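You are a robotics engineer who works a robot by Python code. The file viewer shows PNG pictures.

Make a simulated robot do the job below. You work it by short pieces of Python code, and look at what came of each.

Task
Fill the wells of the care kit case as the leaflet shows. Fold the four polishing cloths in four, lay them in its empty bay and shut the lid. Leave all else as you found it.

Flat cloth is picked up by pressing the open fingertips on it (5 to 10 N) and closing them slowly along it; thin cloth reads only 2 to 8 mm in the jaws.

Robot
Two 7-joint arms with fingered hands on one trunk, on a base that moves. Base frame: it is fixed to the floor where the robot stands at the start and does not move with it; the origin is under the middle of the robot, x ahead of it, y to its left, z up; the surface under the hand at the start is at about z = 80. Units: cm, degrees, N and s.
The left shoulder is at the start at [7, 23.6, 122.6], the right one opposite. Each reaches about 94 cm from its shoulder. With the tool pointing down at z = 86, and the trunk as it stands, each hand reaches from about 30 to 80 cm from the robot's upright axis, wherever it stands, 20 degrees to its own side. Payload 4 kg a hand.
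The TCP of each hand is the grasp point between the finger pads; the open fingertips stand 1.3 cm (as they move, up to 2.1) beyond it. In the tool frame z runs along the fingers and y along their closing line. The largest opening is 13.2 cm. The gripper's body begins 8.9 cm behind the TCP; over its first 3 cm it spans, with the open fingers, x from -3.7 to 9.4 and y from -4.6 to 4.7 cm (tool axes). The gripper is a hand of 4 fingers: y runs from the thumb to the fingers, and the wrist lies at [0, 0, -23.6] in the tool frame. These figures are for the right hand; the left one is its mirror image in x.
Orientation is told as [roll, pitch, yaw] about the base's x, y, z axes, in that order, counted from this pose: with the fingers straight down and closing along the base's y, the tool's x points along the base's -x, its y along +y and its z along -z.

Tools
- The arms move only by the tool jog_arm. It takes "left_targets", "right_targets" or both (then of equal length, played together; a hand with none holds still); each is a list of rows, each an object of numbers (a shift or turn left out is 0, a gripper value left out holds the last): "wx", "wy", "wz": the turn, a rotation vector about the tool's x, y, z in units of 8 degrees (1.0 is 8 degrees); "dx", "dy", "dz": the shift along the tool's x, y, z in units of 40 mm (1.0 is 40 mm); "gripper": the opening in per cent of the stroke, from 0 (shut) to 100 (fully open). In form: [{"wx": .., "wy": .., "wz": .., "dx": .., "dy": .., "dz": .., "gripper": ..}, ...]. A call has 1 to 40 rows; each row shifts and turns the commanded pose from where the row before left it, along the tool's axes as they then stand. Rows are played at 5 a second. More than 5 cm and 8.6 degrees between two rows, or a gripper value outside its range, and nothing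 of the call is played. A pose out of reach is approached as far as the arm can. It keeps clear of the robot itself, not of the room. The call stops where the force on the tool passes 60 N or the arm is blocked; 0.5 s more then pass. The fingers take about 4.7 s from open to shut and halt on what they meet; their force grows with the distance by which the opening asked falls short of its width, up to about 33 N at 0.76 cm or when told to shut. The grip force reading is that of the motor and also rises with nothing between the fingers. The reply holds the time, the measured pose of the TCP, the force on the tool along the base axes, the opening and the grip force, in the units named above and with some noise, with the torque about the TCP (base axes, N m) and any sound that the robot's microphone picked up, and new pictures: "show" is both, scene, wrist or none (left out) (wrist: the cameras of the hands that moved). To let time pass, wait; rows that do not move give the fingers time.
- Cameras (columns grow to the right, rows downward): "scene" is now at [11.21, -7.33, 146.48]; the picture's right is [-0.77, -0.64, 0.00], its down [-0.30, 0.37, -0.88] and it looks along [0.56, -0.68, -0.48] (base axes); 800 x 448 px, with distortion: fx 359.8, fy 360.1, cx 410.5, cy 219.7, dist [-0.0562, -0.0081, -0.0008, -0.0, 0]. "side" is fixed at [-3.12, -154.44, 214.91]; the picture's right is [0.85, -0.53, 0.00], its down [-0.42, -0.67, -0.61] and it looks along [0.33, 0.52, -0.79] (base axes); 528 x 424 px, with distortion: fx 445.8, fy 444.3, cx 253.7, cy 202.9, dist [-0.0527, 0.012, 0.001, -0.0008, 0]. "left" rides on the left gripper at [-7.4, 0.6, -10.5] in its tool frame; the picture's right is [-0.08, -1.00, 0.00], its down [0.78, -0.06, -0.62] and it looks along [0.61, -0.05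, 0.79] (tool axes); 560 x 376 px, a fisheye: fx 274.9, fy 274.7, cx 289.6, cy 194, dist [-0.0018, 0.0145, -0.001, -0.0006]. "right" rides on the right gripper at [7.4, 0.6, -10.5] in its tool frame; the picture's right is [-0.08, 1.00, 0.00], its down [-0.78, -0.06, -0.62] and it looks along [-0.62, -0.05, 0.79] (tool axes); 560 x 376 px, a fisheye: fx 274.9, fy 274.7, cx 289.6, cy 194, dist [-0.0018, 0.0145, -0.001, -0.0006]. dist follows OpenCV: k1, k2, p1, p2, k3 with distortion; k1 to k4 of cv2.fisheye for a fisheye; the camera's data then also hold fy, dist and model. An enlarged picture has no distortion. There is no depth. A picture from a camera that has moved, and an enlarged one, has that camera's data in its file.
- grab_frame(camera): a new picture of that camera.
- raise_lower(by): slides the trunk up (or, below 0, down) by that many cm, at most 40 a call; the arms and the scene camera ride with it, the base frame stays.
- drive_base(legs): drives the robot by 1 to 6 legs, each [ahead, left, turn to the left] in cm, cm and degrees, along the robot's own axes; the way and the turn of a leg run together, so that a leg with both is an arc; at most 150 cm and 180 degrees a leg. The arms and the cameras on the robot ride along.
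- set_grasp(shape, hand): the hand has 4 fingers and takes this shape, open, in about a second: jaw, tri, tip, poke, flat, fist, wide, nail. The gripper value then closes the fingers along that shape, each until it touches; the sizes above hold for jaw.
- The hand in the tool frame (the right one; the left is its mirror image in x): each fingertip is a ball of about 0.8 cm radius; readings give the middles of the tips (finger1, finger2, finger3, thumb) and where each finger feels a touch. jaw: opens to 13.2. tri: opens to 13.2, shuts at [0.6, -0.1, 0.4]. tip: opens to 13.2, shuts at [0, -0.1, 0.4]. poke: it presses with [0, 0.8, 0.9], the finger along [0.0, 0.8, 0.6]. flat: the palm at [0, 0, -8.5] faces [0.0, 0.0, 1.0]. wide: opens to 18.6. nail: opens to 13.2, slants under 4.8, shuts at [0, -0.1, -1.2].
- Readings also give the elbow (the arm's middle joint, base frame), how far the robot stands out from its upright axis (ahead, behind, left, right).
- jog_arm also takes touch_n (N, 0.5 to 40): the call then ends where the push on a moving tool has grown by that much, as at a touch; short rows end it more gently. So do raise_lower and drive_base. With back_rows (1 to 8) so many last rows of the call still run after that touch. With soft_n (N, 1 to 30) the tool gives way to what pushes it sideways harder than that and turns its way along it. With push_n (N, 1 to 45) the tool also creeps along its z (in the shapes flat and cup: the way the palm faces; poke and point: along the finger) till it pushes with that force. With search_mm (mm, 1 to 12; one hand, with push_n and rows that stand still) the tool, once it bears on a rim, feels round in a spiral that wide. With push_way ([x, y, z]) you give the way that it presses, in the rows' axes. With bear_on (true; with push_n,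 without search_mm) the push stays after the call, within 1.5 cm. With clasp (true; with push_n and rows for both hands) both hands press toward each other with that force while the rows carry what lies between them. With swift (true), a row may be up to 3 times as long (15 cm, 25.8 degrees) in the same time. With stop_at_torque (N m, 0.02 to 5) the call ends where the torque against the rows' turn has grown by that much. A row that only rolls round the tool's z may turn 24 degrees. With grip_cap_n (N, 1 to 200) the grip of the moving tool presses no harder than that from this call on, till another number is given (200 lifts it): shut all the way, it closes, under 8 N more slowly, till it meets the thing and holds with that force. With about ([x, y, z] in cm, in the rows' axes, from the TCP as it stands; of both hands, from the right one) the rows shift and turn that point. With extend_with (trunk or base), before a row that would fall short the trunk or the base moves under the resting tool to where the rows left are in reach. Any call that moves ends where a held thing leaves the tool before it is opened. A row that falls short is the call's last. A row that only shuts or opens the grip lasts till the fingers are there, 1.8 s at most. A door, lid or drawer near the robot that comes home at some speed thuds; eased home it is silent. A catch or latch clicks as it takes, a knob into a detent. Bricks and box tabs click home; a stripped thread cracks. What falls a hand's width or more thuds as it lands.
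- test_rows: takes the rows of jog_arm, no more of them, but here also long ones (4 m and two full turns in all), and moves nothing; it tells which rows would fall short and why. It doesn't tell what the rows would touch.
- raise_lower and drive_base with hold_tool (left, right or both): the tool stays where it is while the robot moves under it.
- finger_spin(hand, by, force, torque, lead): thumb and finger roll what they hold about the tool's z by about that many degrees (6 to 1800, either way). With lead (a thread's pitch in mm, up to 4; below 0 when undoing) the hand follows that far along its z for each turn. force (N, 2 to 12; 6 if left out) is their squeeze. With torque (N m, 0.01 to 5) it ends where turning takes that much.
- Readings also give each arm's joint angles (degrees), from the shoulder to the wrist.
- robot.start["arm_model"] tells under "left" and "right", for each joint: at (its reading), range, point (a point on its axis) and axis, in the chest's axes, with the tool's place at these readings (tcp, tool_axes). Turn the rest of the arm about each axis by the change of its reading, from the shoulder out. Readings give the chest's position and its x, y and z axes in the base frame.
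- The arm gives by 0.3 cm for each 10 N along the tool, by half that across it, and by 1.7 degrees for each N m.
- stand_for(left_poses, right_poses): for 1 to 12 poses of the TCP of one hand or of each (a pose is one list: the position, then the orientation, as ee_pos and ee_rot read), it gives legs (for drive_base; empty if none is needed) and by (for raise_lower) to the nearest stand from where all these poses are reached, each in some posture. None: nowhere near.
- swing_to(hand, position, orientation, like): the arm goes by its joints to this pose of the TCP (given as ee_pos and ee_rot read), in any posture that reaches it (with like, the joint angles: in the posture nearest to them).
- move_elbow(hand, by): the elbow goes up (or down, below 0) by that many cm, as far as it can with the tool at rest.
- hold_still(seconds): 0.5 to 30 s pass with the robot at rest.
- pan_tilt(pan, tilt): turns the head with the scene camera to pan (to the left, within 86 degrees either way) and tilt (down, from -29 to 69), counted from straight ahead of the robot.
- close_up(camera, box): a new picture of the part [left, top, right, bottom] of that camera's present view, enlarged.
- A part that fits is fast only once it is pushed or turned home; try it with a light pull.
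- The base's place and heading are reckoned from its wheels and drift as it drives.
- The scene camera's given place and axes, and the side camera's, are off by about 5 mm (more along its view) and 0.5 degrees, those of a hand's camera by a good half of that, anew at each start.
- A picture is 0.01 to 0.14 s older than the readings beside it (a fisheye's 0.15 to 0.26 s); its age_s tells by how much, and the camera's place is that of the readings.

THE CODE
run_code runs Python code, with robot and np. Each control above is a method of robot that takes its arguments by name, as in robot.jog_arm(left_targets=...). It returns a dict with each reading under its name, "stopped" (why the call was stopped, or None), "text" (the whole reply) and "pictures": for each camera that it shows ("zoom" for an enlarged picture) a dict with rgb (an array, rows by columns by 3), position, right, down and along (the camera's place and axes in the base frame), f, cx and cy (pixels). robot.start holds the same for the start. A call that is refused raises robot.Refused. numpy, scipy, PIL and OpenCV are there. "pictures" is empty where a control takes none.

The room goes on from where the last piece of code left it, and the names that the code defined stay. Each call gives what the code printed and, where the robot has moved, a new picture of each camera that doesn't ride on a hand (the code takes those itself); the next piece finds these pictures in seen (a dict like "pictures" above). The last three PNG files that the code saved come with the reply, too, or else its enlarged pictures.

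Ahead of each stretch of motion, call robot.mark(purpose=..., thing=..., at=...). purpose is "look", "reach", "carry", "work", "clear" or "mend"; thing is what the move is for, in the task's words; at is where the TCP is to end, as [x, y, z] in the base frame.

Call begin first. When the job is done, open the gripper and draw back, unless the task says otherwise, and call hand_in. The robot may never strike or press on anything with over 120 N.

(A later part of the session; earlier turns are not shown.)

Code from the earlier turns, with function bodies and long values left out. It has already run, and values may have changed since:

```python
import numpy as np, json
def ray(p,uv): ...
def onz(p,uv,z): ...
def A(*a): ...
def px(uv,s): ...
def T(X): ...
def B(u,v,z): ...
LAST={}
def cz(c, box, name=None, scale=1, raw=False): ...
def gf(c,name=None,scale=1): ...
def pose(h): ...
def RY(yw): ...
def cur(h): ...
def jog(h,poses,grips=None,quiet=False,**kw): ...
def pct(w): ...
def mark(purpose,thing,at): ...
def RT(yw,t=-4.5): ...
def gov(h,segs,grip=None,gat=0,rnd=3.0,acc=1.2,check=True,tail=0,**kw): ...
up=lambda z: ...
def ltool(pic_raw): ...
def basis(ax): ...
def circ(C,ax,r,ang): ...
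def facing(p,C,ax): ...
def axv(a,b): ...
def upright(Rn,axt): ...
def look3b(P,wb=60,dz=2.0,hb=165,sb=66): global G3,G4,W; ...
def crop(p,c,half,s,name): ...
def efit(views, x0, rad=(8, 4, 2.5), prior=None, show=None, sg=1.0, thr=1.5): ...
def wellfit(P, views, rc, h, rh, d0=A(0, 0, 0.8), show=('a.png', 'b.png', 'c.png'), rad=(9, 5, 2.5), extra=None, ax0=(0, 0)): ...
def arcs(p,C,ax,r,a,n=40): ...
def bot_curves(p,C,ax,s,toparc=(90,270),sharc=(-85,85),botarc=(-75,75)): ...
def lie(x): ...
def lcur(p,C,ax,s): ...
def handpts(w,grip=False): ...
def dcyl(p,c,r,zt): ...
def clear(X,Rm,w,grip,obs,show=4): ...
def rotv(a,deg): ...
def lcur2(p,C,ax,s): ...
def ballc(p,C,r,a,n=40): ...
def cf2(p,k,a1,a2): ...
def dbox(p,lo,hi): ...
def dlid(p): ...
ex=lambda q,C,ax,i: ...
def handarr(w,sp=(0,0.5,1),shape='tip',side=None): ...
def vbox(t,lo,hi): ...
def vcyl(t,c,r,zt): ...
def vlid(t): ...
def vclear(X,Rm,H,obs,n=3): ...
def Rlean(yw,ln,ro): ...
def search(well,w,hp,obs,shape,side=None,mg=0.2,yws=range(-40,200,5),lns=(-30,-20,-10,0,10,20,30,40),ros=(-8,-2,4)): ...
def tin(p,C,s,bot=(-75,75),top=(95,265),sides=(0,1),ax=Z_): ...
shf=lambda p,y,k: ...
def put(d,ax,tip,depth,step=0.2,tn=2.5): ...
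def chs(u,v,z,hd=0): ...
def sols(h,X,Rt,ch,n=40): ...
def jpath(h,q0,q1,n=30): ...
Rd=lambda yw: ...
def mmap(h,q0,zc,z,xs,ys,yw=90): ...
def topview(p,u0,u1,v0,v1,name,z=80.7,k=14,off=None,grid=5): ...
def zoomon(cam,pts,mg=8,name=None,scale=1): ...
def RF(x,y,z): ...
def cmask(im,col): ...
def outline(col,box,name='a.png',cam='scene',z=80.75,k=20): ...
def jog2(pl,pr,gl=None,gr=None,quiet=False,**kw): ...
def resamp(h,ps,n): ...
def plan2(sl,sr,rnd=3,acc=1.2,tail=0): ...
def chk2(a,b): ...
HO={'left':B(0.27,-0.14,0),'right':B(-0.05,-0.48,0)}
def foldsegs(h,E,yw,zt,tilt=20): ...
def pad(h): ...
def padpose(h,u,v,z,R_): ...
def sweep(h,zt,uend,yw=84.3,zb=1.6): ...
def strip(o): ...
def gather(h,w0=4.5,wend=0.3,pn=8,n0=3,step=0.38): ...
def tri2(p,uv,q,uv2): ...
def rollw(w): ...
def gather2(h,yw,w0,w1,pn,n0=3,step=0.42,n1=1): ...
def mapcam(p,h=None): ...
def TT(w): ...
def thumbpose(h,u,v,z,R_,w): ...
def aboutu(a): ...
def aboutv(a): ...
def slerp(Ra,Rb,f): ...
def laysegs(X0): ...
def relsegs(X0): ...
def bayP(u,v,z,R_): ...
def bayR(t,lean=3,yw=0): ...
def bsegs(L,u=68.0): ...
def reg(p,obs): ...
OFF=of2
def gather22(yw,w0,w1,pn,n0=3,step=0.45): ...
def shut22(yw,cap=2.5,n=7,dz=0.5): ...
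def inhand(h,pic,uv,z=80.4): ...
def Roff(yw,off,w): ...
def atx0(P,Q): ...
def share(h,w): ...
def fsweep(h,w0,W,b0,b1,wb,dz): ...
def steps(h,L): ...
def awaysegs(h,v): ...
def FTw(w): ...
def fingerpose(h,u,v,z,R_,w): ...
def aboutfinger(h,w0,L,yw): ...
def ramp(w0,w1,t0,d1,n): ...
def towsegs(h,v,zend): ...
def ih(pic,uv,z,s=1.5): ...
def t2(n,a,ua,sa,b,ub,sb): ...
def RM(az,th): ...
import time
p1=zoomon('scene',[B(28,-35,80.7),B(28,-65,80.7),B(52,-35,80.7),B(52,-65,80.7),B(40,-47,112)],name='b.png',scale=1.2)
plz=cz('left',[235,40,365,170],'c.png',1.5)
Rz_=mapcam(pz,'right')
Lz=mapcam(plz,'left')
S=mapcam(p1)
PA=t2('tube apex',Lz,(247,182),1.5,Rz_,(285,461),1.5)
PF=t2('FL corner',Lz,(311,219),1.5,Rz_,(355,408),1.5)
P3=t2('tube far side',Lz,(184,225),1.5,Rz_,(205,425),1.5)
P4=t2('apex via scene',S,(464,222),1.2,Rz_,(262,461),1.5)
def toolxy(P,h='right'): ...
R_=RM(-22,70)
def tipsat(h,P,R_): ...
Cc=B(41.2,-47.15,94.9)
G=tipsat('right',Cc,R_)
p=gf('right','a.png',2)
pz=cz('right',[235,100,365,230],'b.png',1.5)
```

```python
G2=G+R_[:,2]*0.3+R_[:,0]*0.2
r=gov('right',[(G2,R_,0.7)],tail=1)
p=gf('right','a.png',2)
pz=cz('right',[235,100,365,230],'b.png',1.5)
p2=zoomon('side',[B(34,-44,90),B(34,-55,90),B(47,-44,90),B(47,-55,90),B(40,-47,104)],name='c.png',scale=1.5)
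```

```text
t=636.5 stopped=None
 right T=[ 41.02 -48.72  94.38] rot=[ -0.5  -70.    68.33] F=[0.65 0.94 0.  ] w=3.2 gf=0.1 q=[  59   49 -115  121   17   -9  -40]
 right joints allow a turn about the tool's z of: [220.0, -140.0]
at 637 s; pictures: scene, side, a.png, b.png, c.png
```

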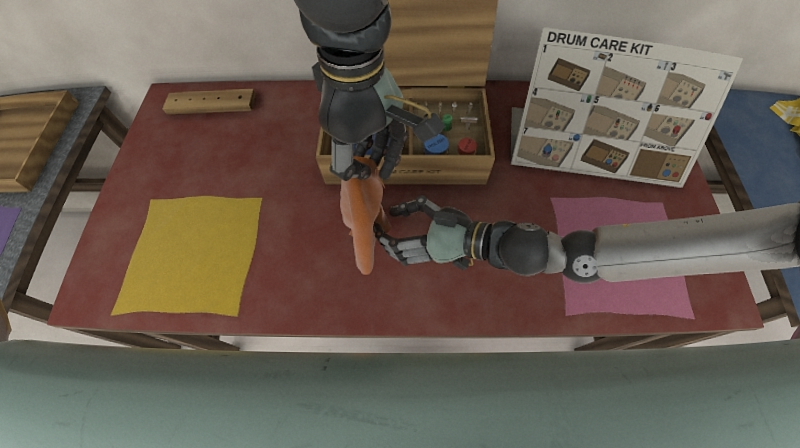

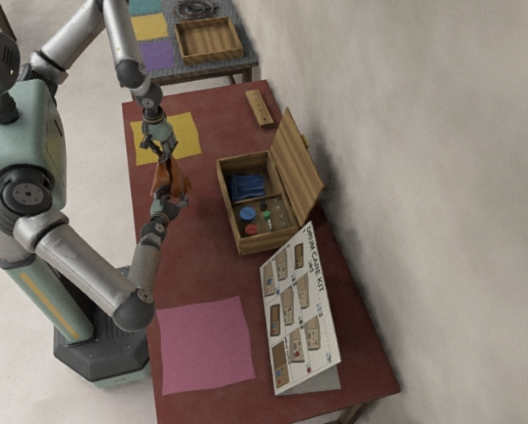

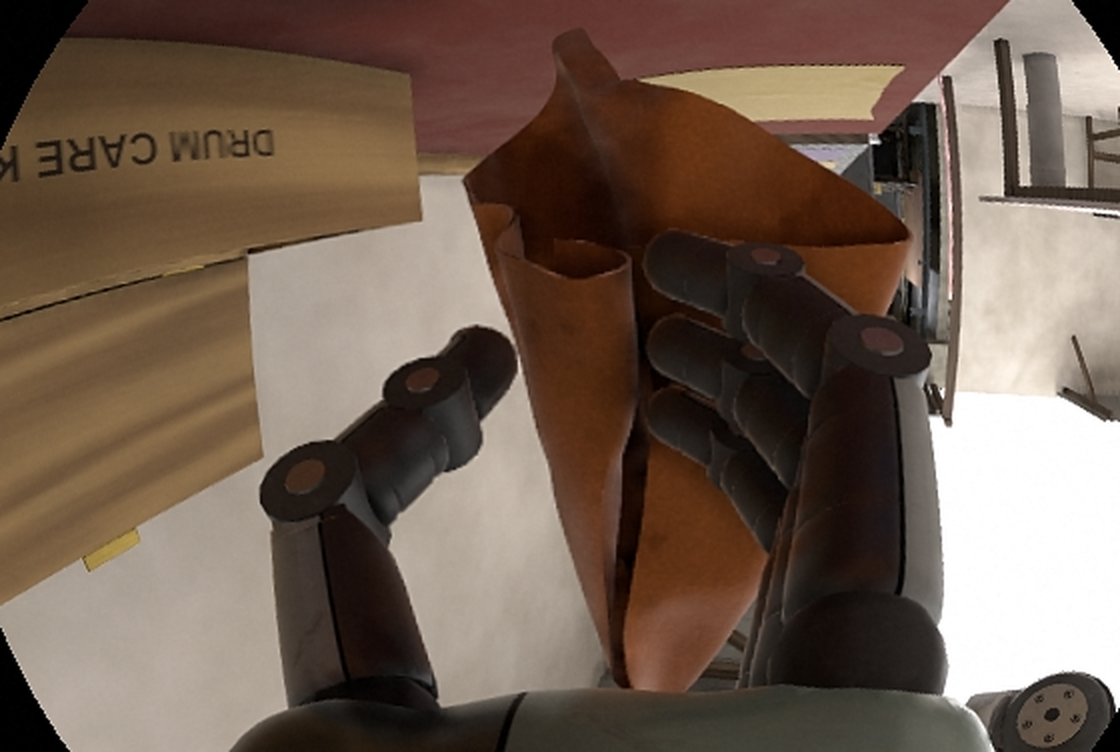

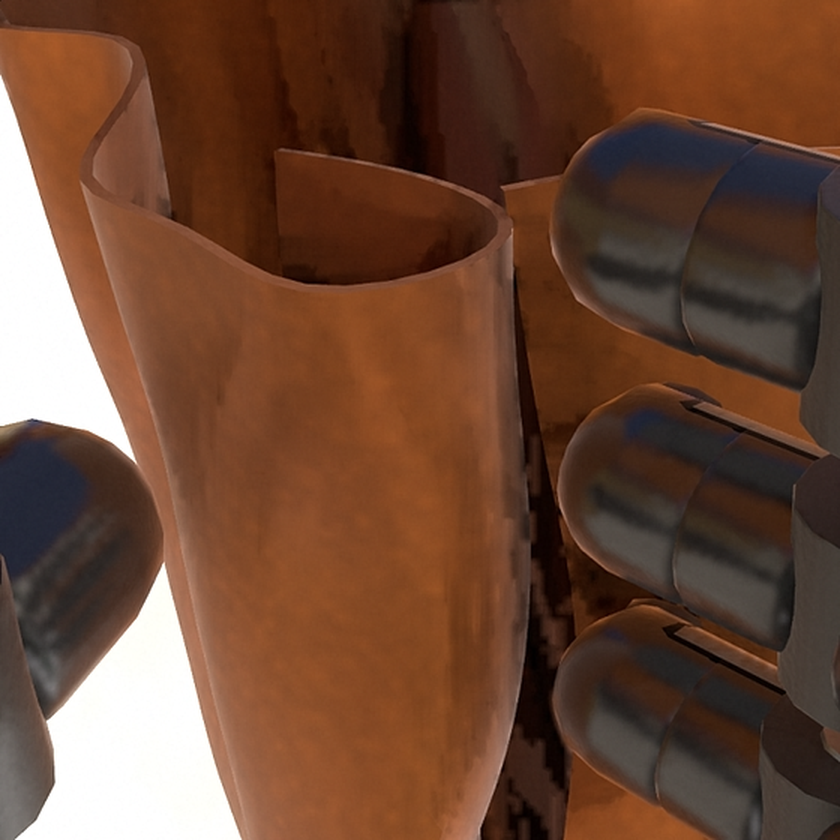

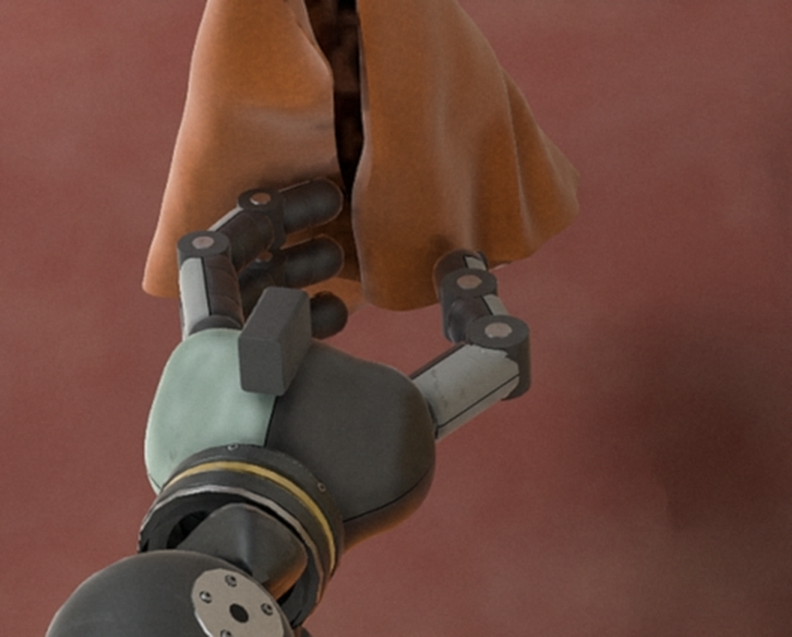

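```python
plz=cz('left',[225,30,355,160],'a.png',1.5)
p1=zoomon('scene',[B(36,-44,93),B(36,-54,93),B(46,-44,93),B(46,-54,93)],name='b.png',scale=1.2)
```

```text
at 637 s; pictures: a.png, b.png
```

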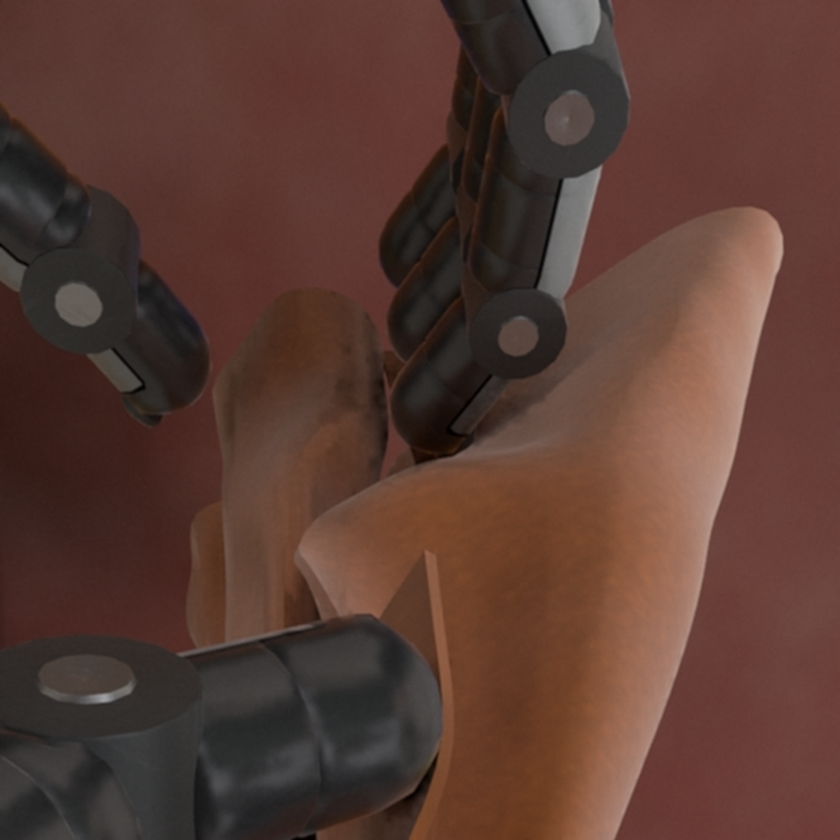

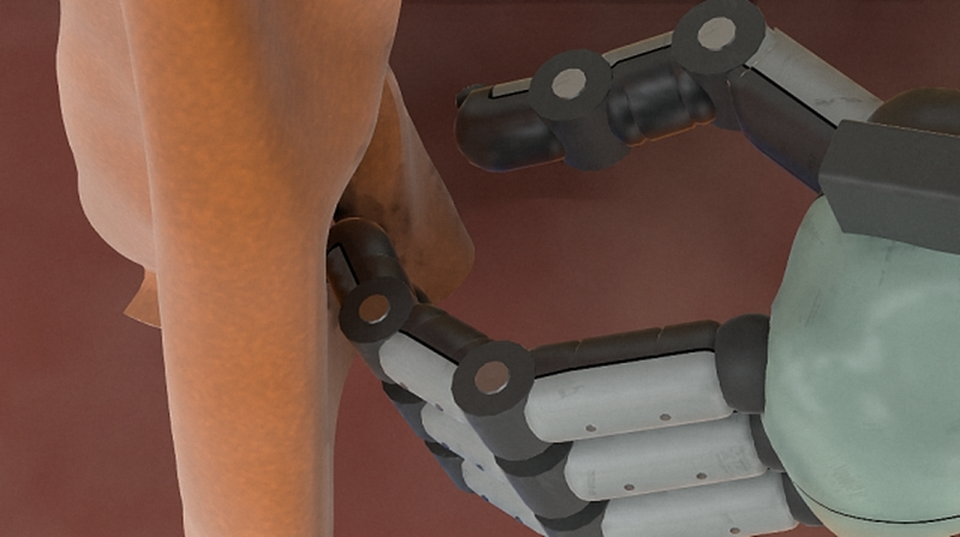

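```python
X,_=cur('right');R3=RM(-22,80);hz=B(0.38,0.92,0)
G3=X+hz*1.4+up(0.1)
r=gov('right',[(G3,R3,0.9)],tail=1)
time.sleep(0.6)
pz=cz('right',[235,100,365,230],'b.png',1.5)
plz=cz('left',[225,30,355,160],'a.png',1.5)
```

```text
t=638.7 stopped=None
 right T=[ 41.59 -47.44  94.47] rot=[ -0.6  -80.2   68.53] F=[ 0.71  0.75 -0.3 ] w=3.2 gf=0.0 q=[  53   46 -115  114   27    2  -43]
 right joints allow a turn about the tool's z of: [230.0, -140.0]
at 639 s; pictures: scene, side, b.png, a.png
```

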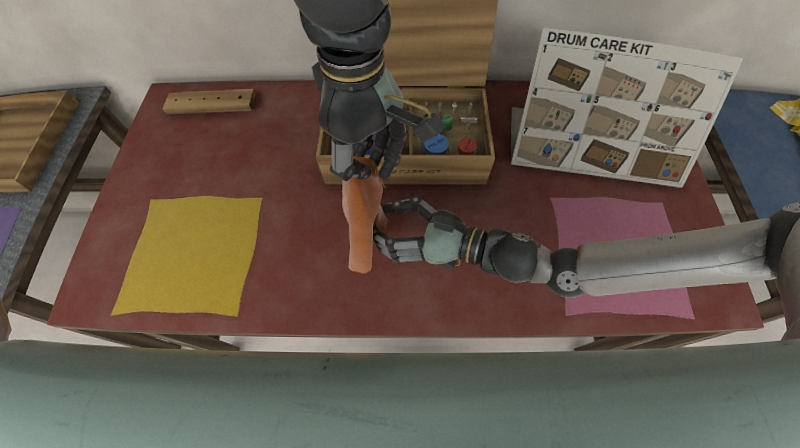

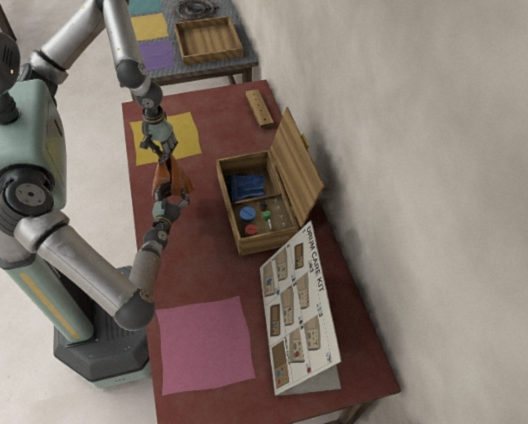

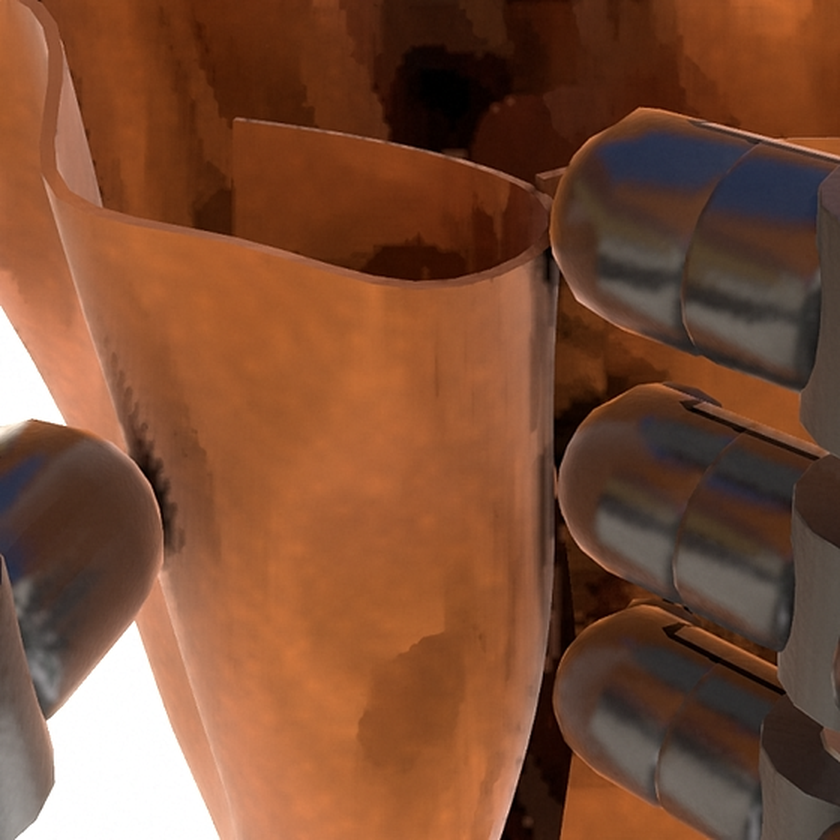

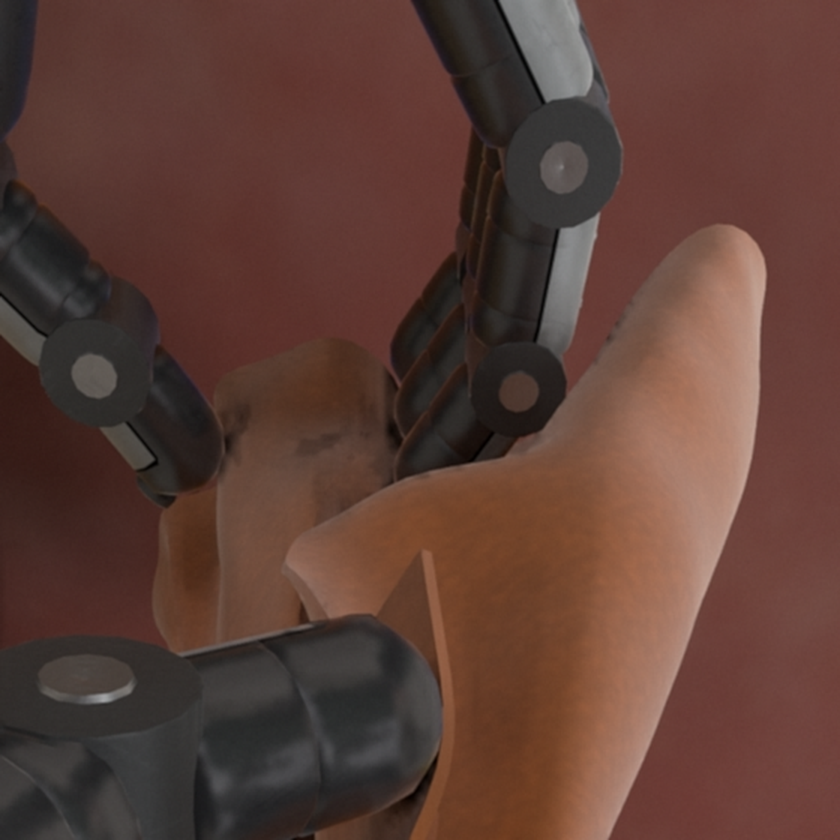

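```python
X,_=cur('right')
ps=[(X+hz*min(0.7,0.25*(i+1)),R3) for i in range(9)]
r=jog('right',ps,[None,0]+[None]*7,grip_cap_n=6)
print(LAST['right_fingertips'])
pz=cz('right',[235,100,365,230],'b.png',1.5)
plz=cz('left',[225,30,355,160],'a.png',1.5)
```

```text
t=641.6 stopped=None
 right T=[ 41.85 -46.8   94.49] rot=[ -0.7  -80.2   68.63] F=[0.55 0.91 0.  ] w=0.0 gf=6.0 q=[  53   45 -114  113   27    1  -43]
 right joints allow a turn about the tool's z of: [230.0, -140.0]
[[2.29, 0.25, 0.55], [-0.04, 0.84, 0.67], [-2.3, 0.12, 0.55], [-0.03, -1.09, 0.55]]
at 642 s; pictures: scene, side, b.png, a.png
```

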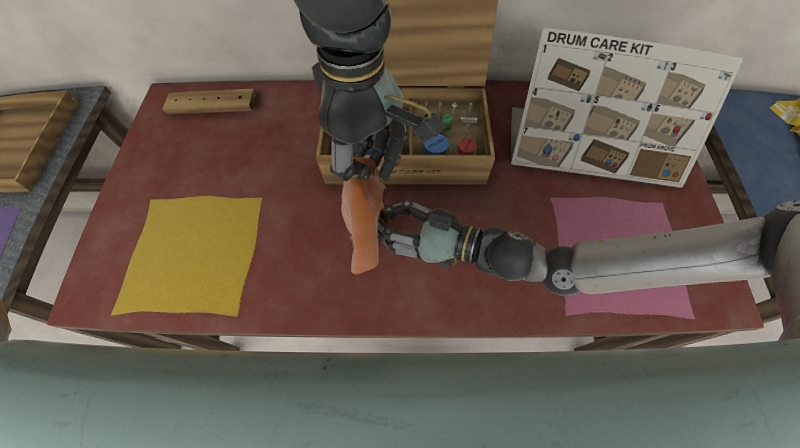

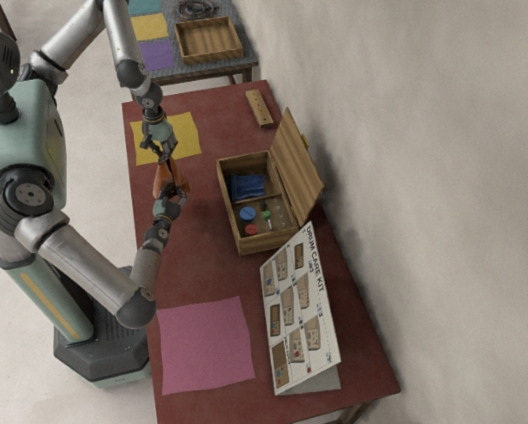

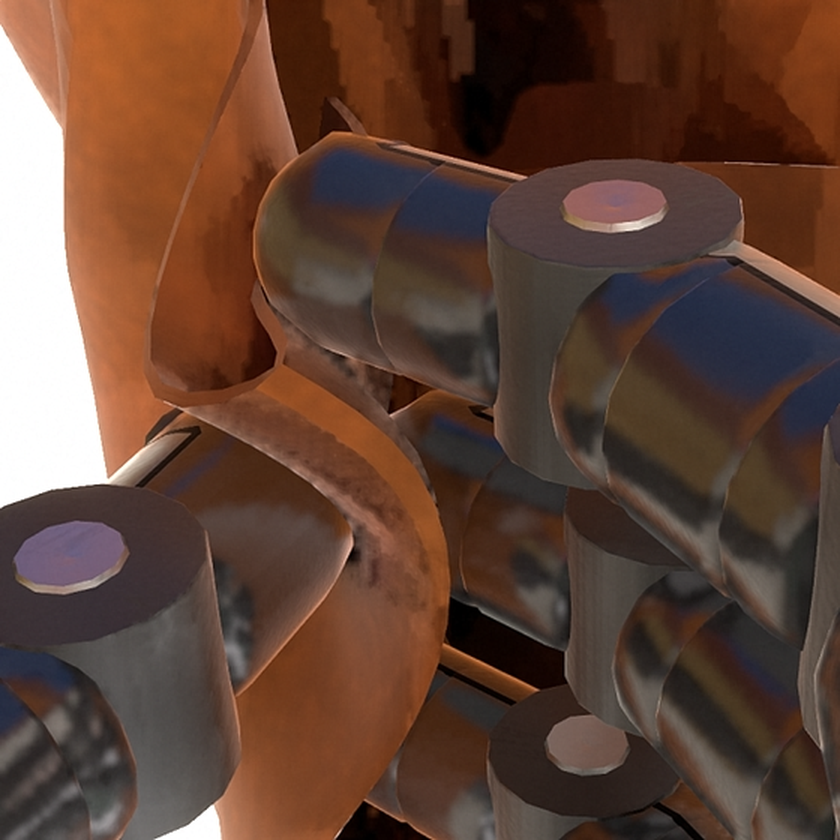

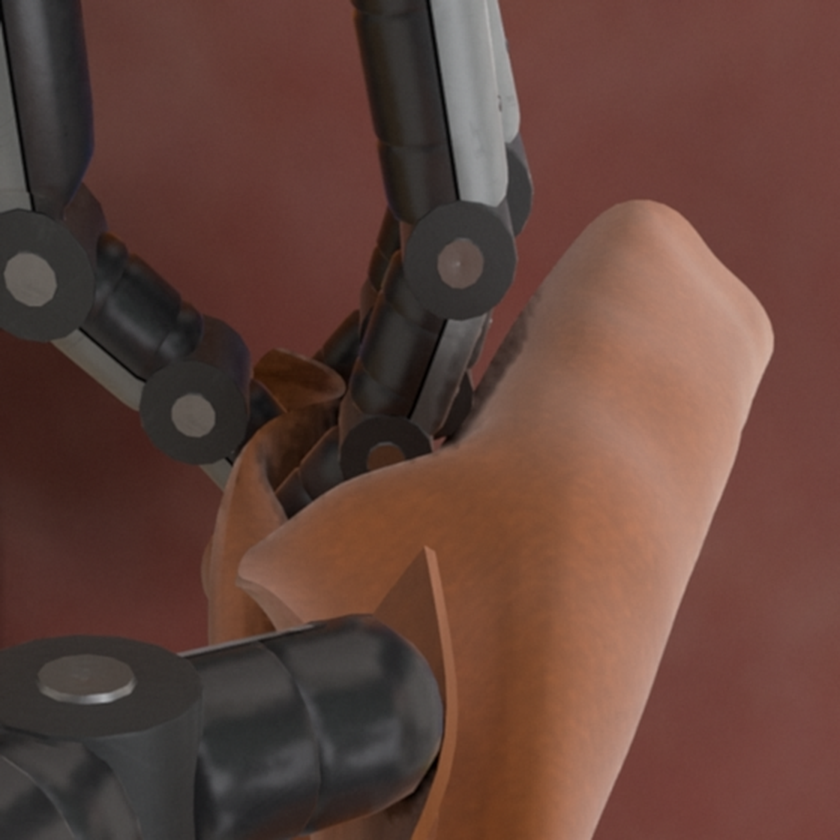

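```python
XL,RL=cur('left');XR,RR=cur('right');l0=T(XL);d0=T(XR-XL);print(d0)
n=36;a=[];b=[]
ss=lambda x:(lambda y:y*y*(3-2*y))(np.clip(x,0,1))
for i in range(1,n+1):
    s=i/n;sl=ss(s/0.85);sr=ss((s-0.05)/0.95)
    Lp=l0+(A(45,-42,107)-l0)*A(ss(s),ss(s),ss(s)**2)
    ph=np.radians(90*sr);rad=18.5+(19.8-18.5)*sr**2-1.5*np.sin(np.pi*sr)
    d=A(d0[0]*(1-sr),d0[1]*(1-sr)-rad*np.sin(ph),-rad*np.cos(ph))
    a.append((B(*Lp),RY(235-145*sl)));b.append((B(*(Lp+d)),RM(-22*(1-sr),80*(1-sr))))
a+=[a[-1]]*2;b+=[b[-1]]*2
ok=chk2(a,b);print(ok)
if ok:
    mark('mend','orange polishing cloth',b[-1][0])
    r=jog2(a,b)
    time.sleep(1.0)
    p=gf('right','a.png',2);pl=gf('left','c.png',2)
    p1=zoomon('scene',[B(36,-35,80.7),B(36,-69,80.7),B(54,-35,80.7),B(54,-69,80.7),B(45,-42,110),B(45,-64,110)],name='b.png',scale=1.2)
```

```text
[  1.85   0.26 -18.49]
True
t=650.7 stopped=None
 left T=[ 44.94 -42.01 106.91] rot=[ 0.   -0.1  90.03] F=[-0.76 -0.24  0.3 ] w=0.35 gf=7.5 q=[ 128   21 -127  119  -55   21    2]
 right T=[ 44.9  -61.84 106.94] rot=[-0.2   0.   89.73] F=[-0.18  0.57 -0.1 ] w=0.0 gf=6.0 q=[ 117   25 -113  117  -70   17    0]
 left joints allow a turn about the tool's z of: [180.0, -170.0]
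 right joints allow a turn about the tool's z of: [170.0, -180.0]
at 651 s; pictures: scene, side, a.png, c.png, b.png
```

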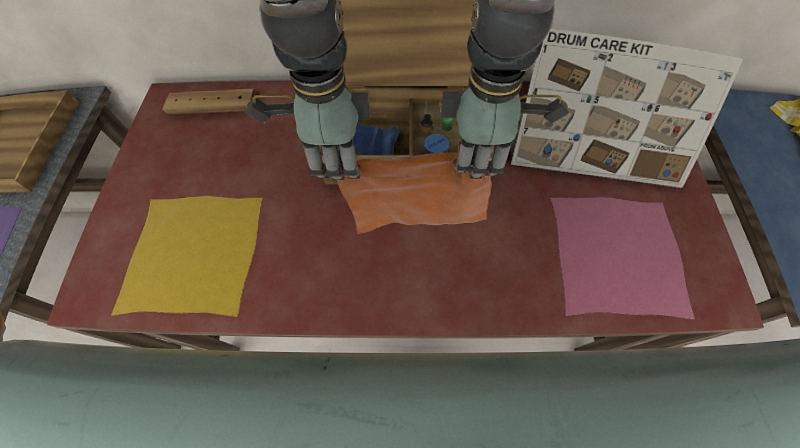

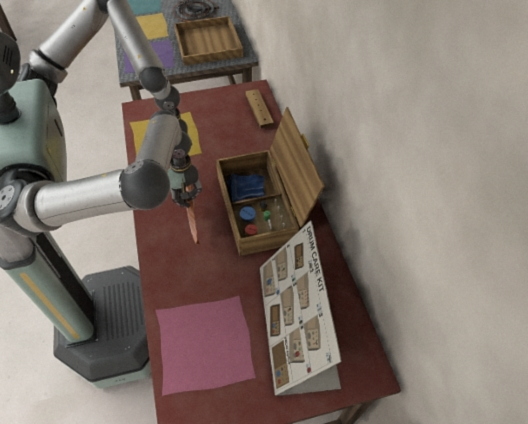

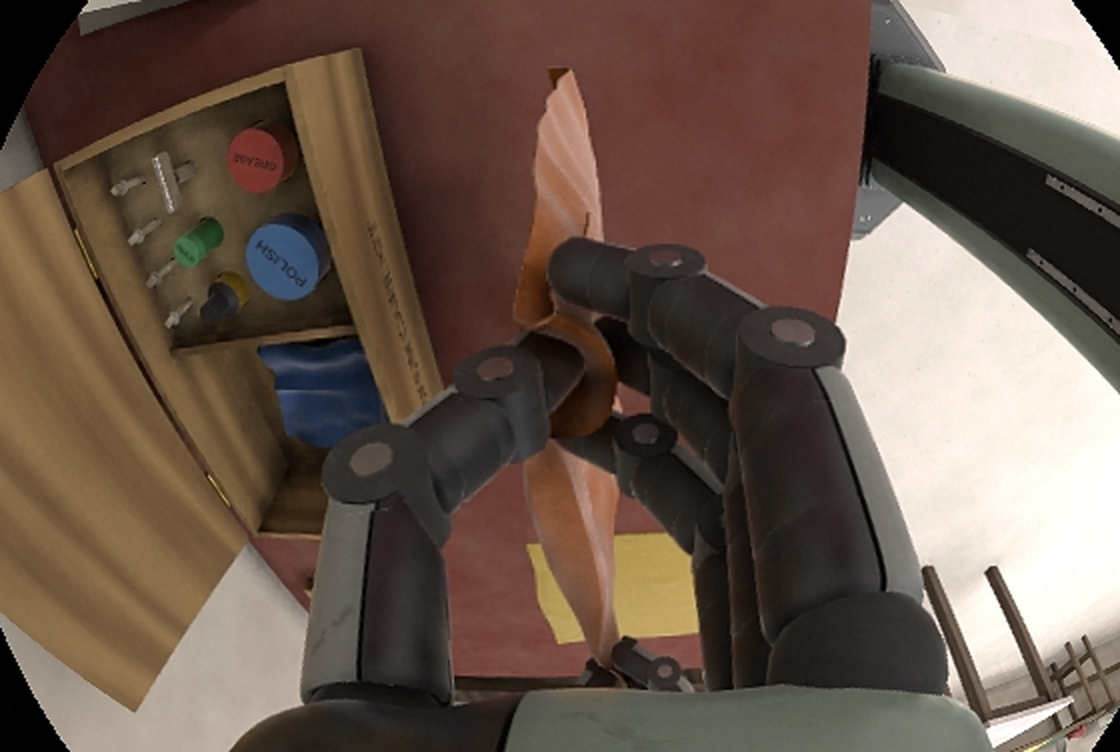

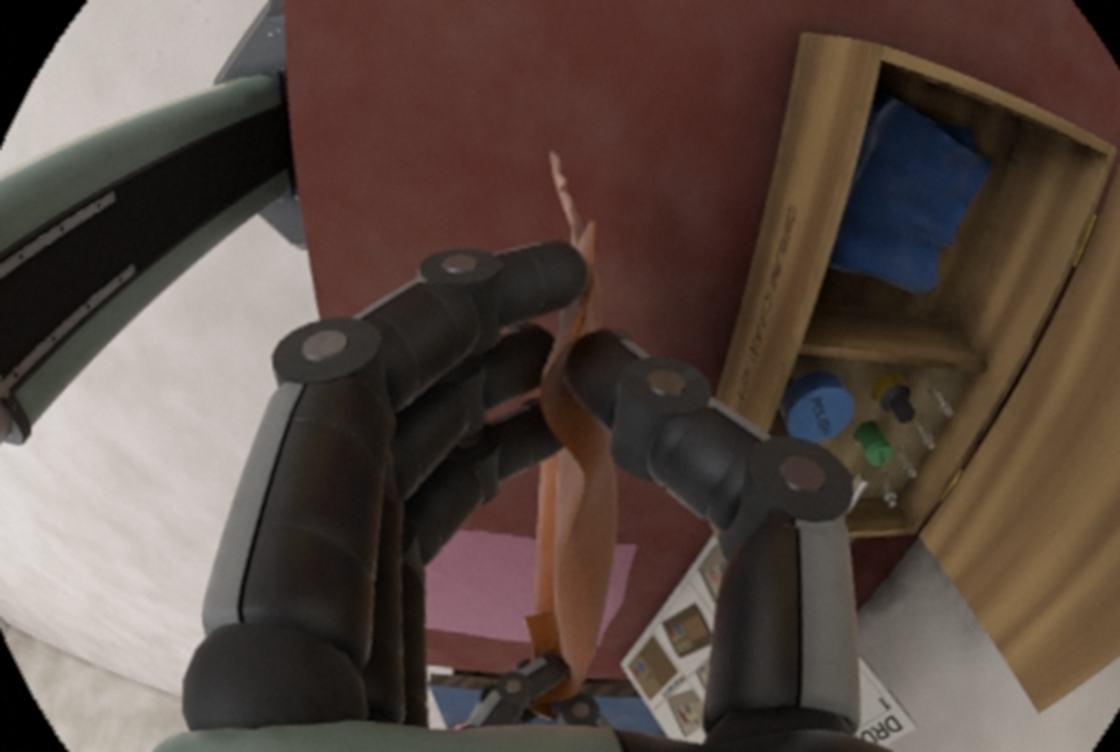

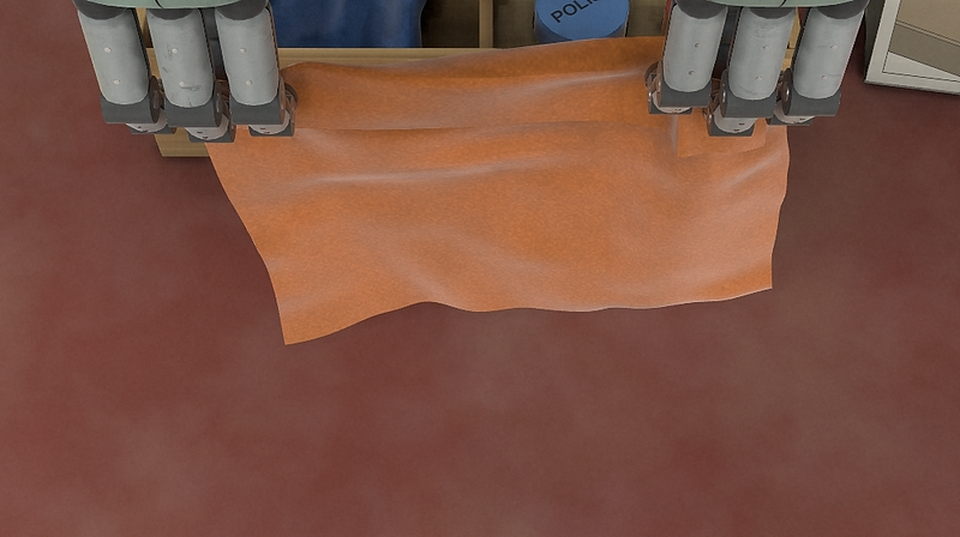

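```python
S=mapcam(p1);L_=mapcam(pl,'left');Rr=mapcam(p,'right')
FLc=t2('FL',S,(286,345),1.2,L_,(554,152),2)
FRc=t2('FR',S,(772,288),1.2,Rr,(566,68),2)
NRc=t2('NR',S,(765,147),1.2,Rr,(588,212),2)
def onu(pic,uv,s,u):
    d=T(ray(pic,px(uv,s))[0]);o=T(pic['position']);return (o+d*(u-o[0])/d[0]).round(2)
print('hem',onu(S,(677,157),1.2,44.2),onu(S,(480,122),1.2,44.2),onu(S,(300,128),1.2,44.2),onu(S,(660,116),1.2,44.2))
print('top',onu(S,(480,56),1.2,45.3),onu(S,(300,64),1.2,45),onu(S,(655,36),1.2,45.3))
for h in('left','right'):print(T(pose(h)[0]-OFF-HO[h]+up(.35)))
pz=cz('right',[235,90,335,230],'a.png',1.5)
p1z=zoomon('scene',[B(44,-54,99),B(44,-66,99),B(45,-54,109),B(45,-66,109)],name='b.png',scale=1.2)
```

```text
FL [ 43.33 -40.79  85.78] 0.43
FR [ 44.93 -66.35  89.17] 0.4
NR [ 44.25 -63.36 103.2 ] 0.43
hem [ 44.2  -59.7  102.52] [ 44.2  -51.25 105.15] [ 44.2  -43.77 104.74] [ 44.2  -58.62 105.55]
top [ 45.3  -51.26 108.1 ] [ 45.   -44.12 108.  ] [ 45.3  -58.07 109.33]
[ 44.69 -41.03 107.26]
[ 44.97 -60.51 107.29]
at 651 s; pictures: a.png, b.png
```

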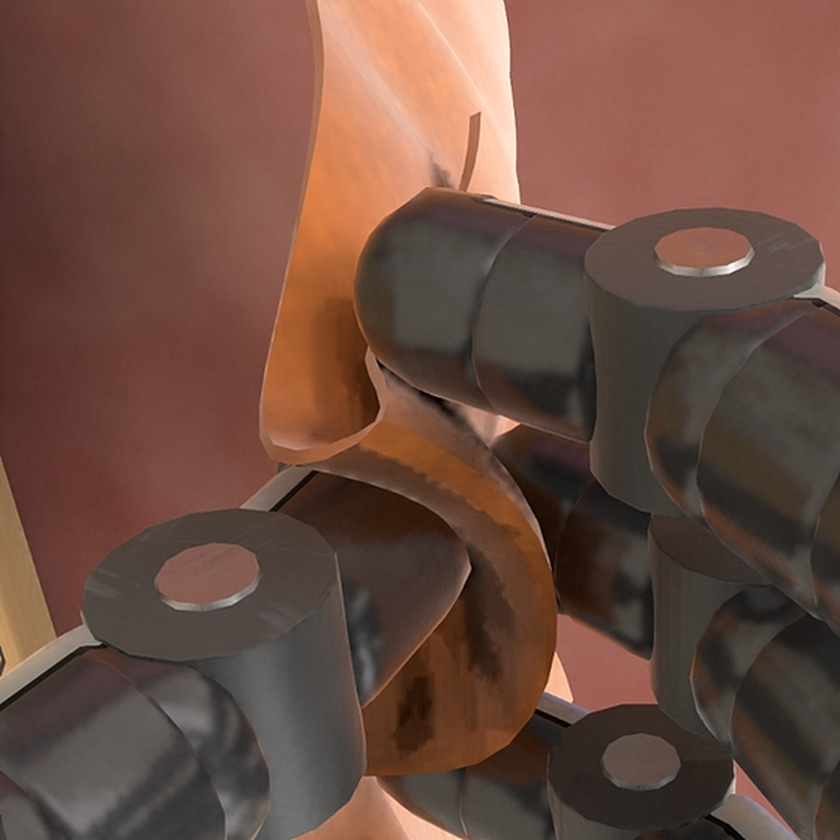

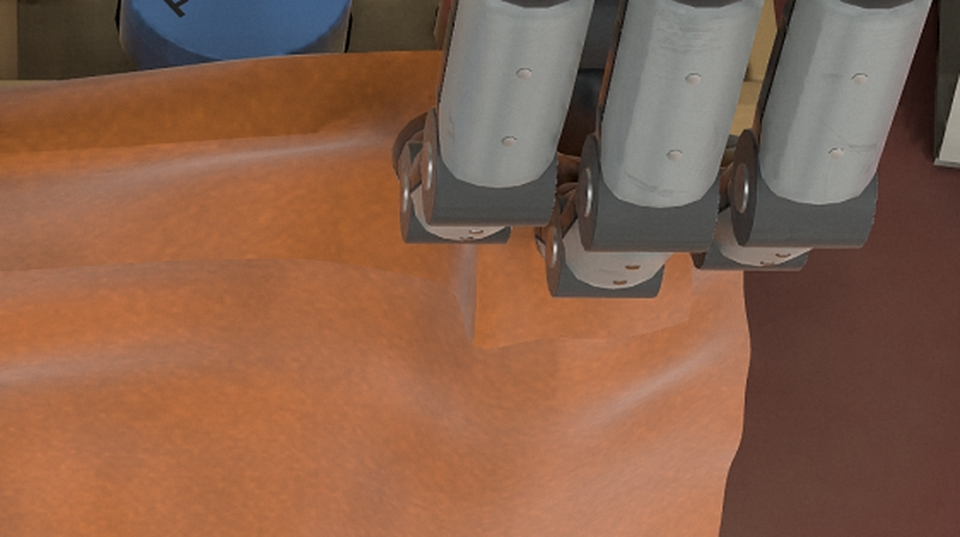

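```python
def pin(h,u,v,ht,R_=None,zt=80.66):
    R_=RY(90) if R_ is None else R_
    return B(u,v,zt+ht)+OFF+HO[h]-up(.35)-R_@A(0,0,0.55)
vl,vr=-39.0,-58.3
path=[(48,22.2,1.6),(45.3,19.4,1.3),(33.3,9.2,1.3)]
a,b=plan2([(pin('left',u,vl,ht),RY(90),s) for u,ht,s in path],[(pin('right',u,vr,ht-2.6),RY(90),s) for u,ht,s in path],rnd=1.5,acc=0.5,tail=1)
print(len(a),chk2(a,b))
mark('work','orange polishing cloth',a[-1][0])
r=jog2(a,b)
p=gf('right','a.png',2);pl=gf('left','c.png',2)
p1=zoomon('scene',[B(26,-32,80.7),B(26,-68,80.7),B(52,-32,80.7),B(52,-68,80.7)],name='b.png',scale=1.2)
```

```text
24 True
t=656.5 stopped=None
 left T=[ 33.54 -40.02  89.93] rot=[ 0.   -0.1  90.13] F=[-0.51 -0.06  0.1 ] w=0.35 gf=6.6 q=[  98   25 -126  130  -60  -14    9]
 right T=[ 33.24 -59.62  87.38] rot=[-0.3   0.   89.83] F=[-0.16  0.16  0.1 ] w=0.0 gf=6.1 q=[  93   15 -124  124  -60  -15   14]
 left joints allow a turn about the tool's z of: [180.0, -160.0]
 right joints allow a turn about the tool's z of: [160.0, -190.0]
at 656 s; pictures: scene, side, a.png, c.png, b.png
```

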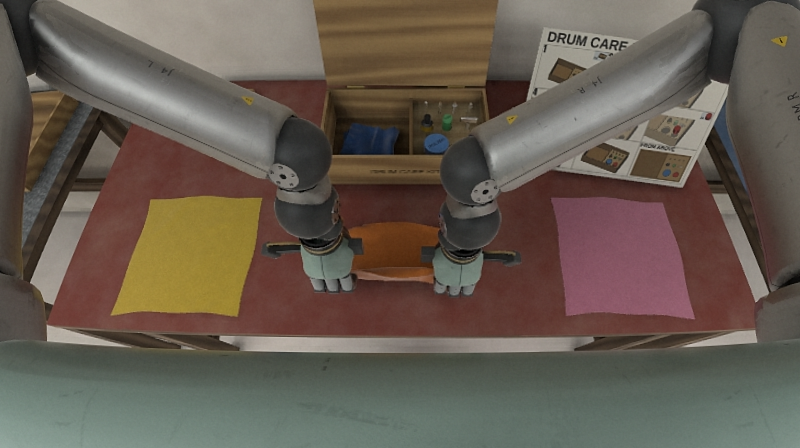

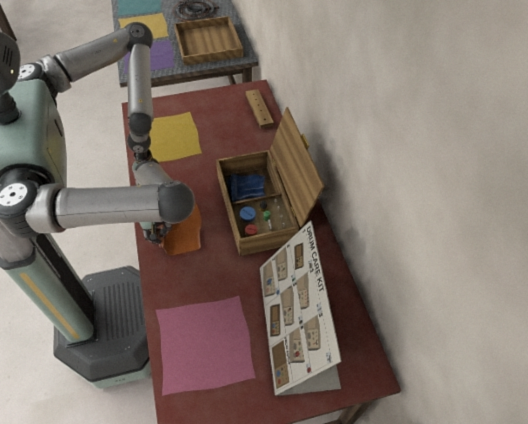

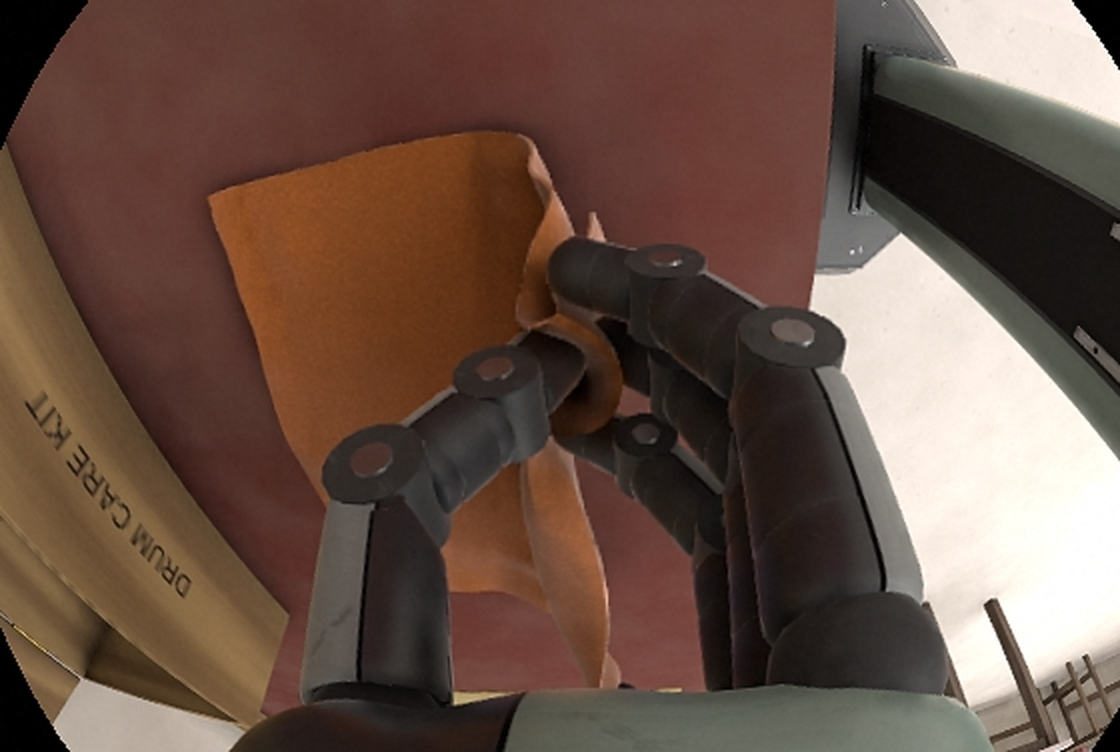

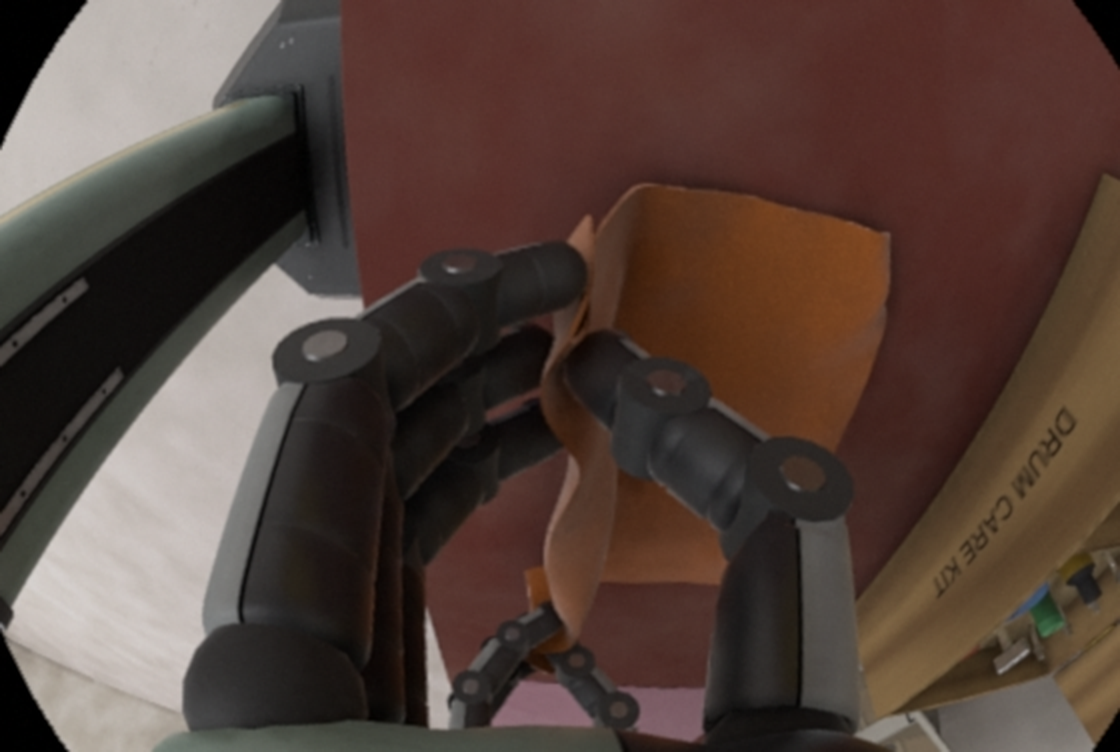

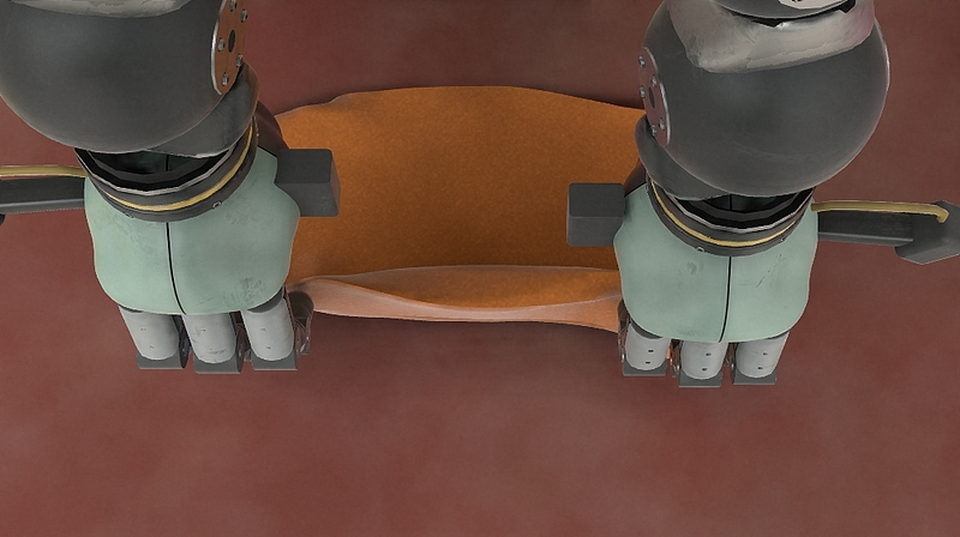

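```python
S=mapcam(p1);L_=mapcam(pl,'left');Rr=mapcam(p,'right')
def oz(pic,uv,s,z=80.75): return T(onz(pic,px(uv,s),z)).round(2)
print('FL',oz(L_,(889,233),2),'left edge',oz(L_,(780,203),2),oz(L_,(650,184),2,81.0),'bend',oz(L_,(630,190),2,82))
print('FR',oz(Rr,(209,198),2),'right edge',oz(Rr,(350,155),2),oz(Rr,(470,131),2),'bend',oz(Rr,(528,138),2,81.7))
print('far edge',oz(S,(280,114),1.2),oz(S,(400,90),1.2),oz(S,(480,86),1.2),oz(S,(560,93),1.2),oz(S,(640,110),1.2))
for h in('left','right'):print(T(pose(h)[0]-OFF-HO[h]+up(.35)))
```

```text
FL [ 46.65 -37.55  80.75] left edge [ 41.3  -37.16  80.75] [ 36.04 -37.05  81.  ] bend [ 35.21 -37.06  82.  ]
FR [ 47.08 -62.74  80.75] right edge [ 40.67 -62.96  80.75] [ 36.38 -63.03  80.75] bend [ 34.45 -62.73  81.7 ]
far edge [ 46.88 -37.92  80.75] [ 48.34 -44.43  80.75] [ 48.58 -48.84  80.75] [ 48.13 -53.26  80.75] [ 47.08 -57.62  80.75]
[ 33.29 -39.04  90.28]
[ 33.31 -58.3   87.73]
at 656 s; pictures: none, as the robot has not moved
```

```python
sl=[(pin('left',36.0,vl,7.2,RT(90,-5)),RT(90,-5),1.3),(pin('left',40.2,vl,2.1,RT(90,-12)),RT(90,-12),1.1)]
sr=[(pin('right',35.5,vr,5.2,RT(90,-5)),RT(90,-5),1.3),(pin('right',38.9,vr,2.1,RT(90,-12)),RT(90,-12),1.1)]
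a,b=plan2(sl,sr,rnd=2,acc=0.5,tail=1)
print(len(a),chk2(a,b))
mark('work','orange polishing cloth',a[-1][0])
r=jog2(a,b)
p=gf('right','a.png',2);pl=gf('left','c.png',2)
p1=zoomon('scene',[B(26,-32,80.7),B(26,-68,80.7),B(52,-32,80.7),B(52,-68,80.7)],name='b.png',scale=1.2)
```

```text
12 True
t=659.0 stopped=None
 left T=[ 40.53 -40.    82.85] rot=[11.8   0.1  90.03] F=[-0.94  0.33  0.4 ] w=0.35 gf=7.2 q=[  88   23 -124  101  -58    4  -14]
 right T=[ 38.98 -59.65  82.86] rot=[12.    0.2  89.83] F=[-0.13  0.07  0.4 ] w=0.0 gf=6.2 q=[  89   14 -125  100  -56    5   -6]
 left joints allow a turn about the tool's z of: [160.0, -190.0]
 right joints allow a turn about the tool's z of: [190.0, -170.0]
at 659 s; pictures: scene, side, a.png, c.png, b.png
```

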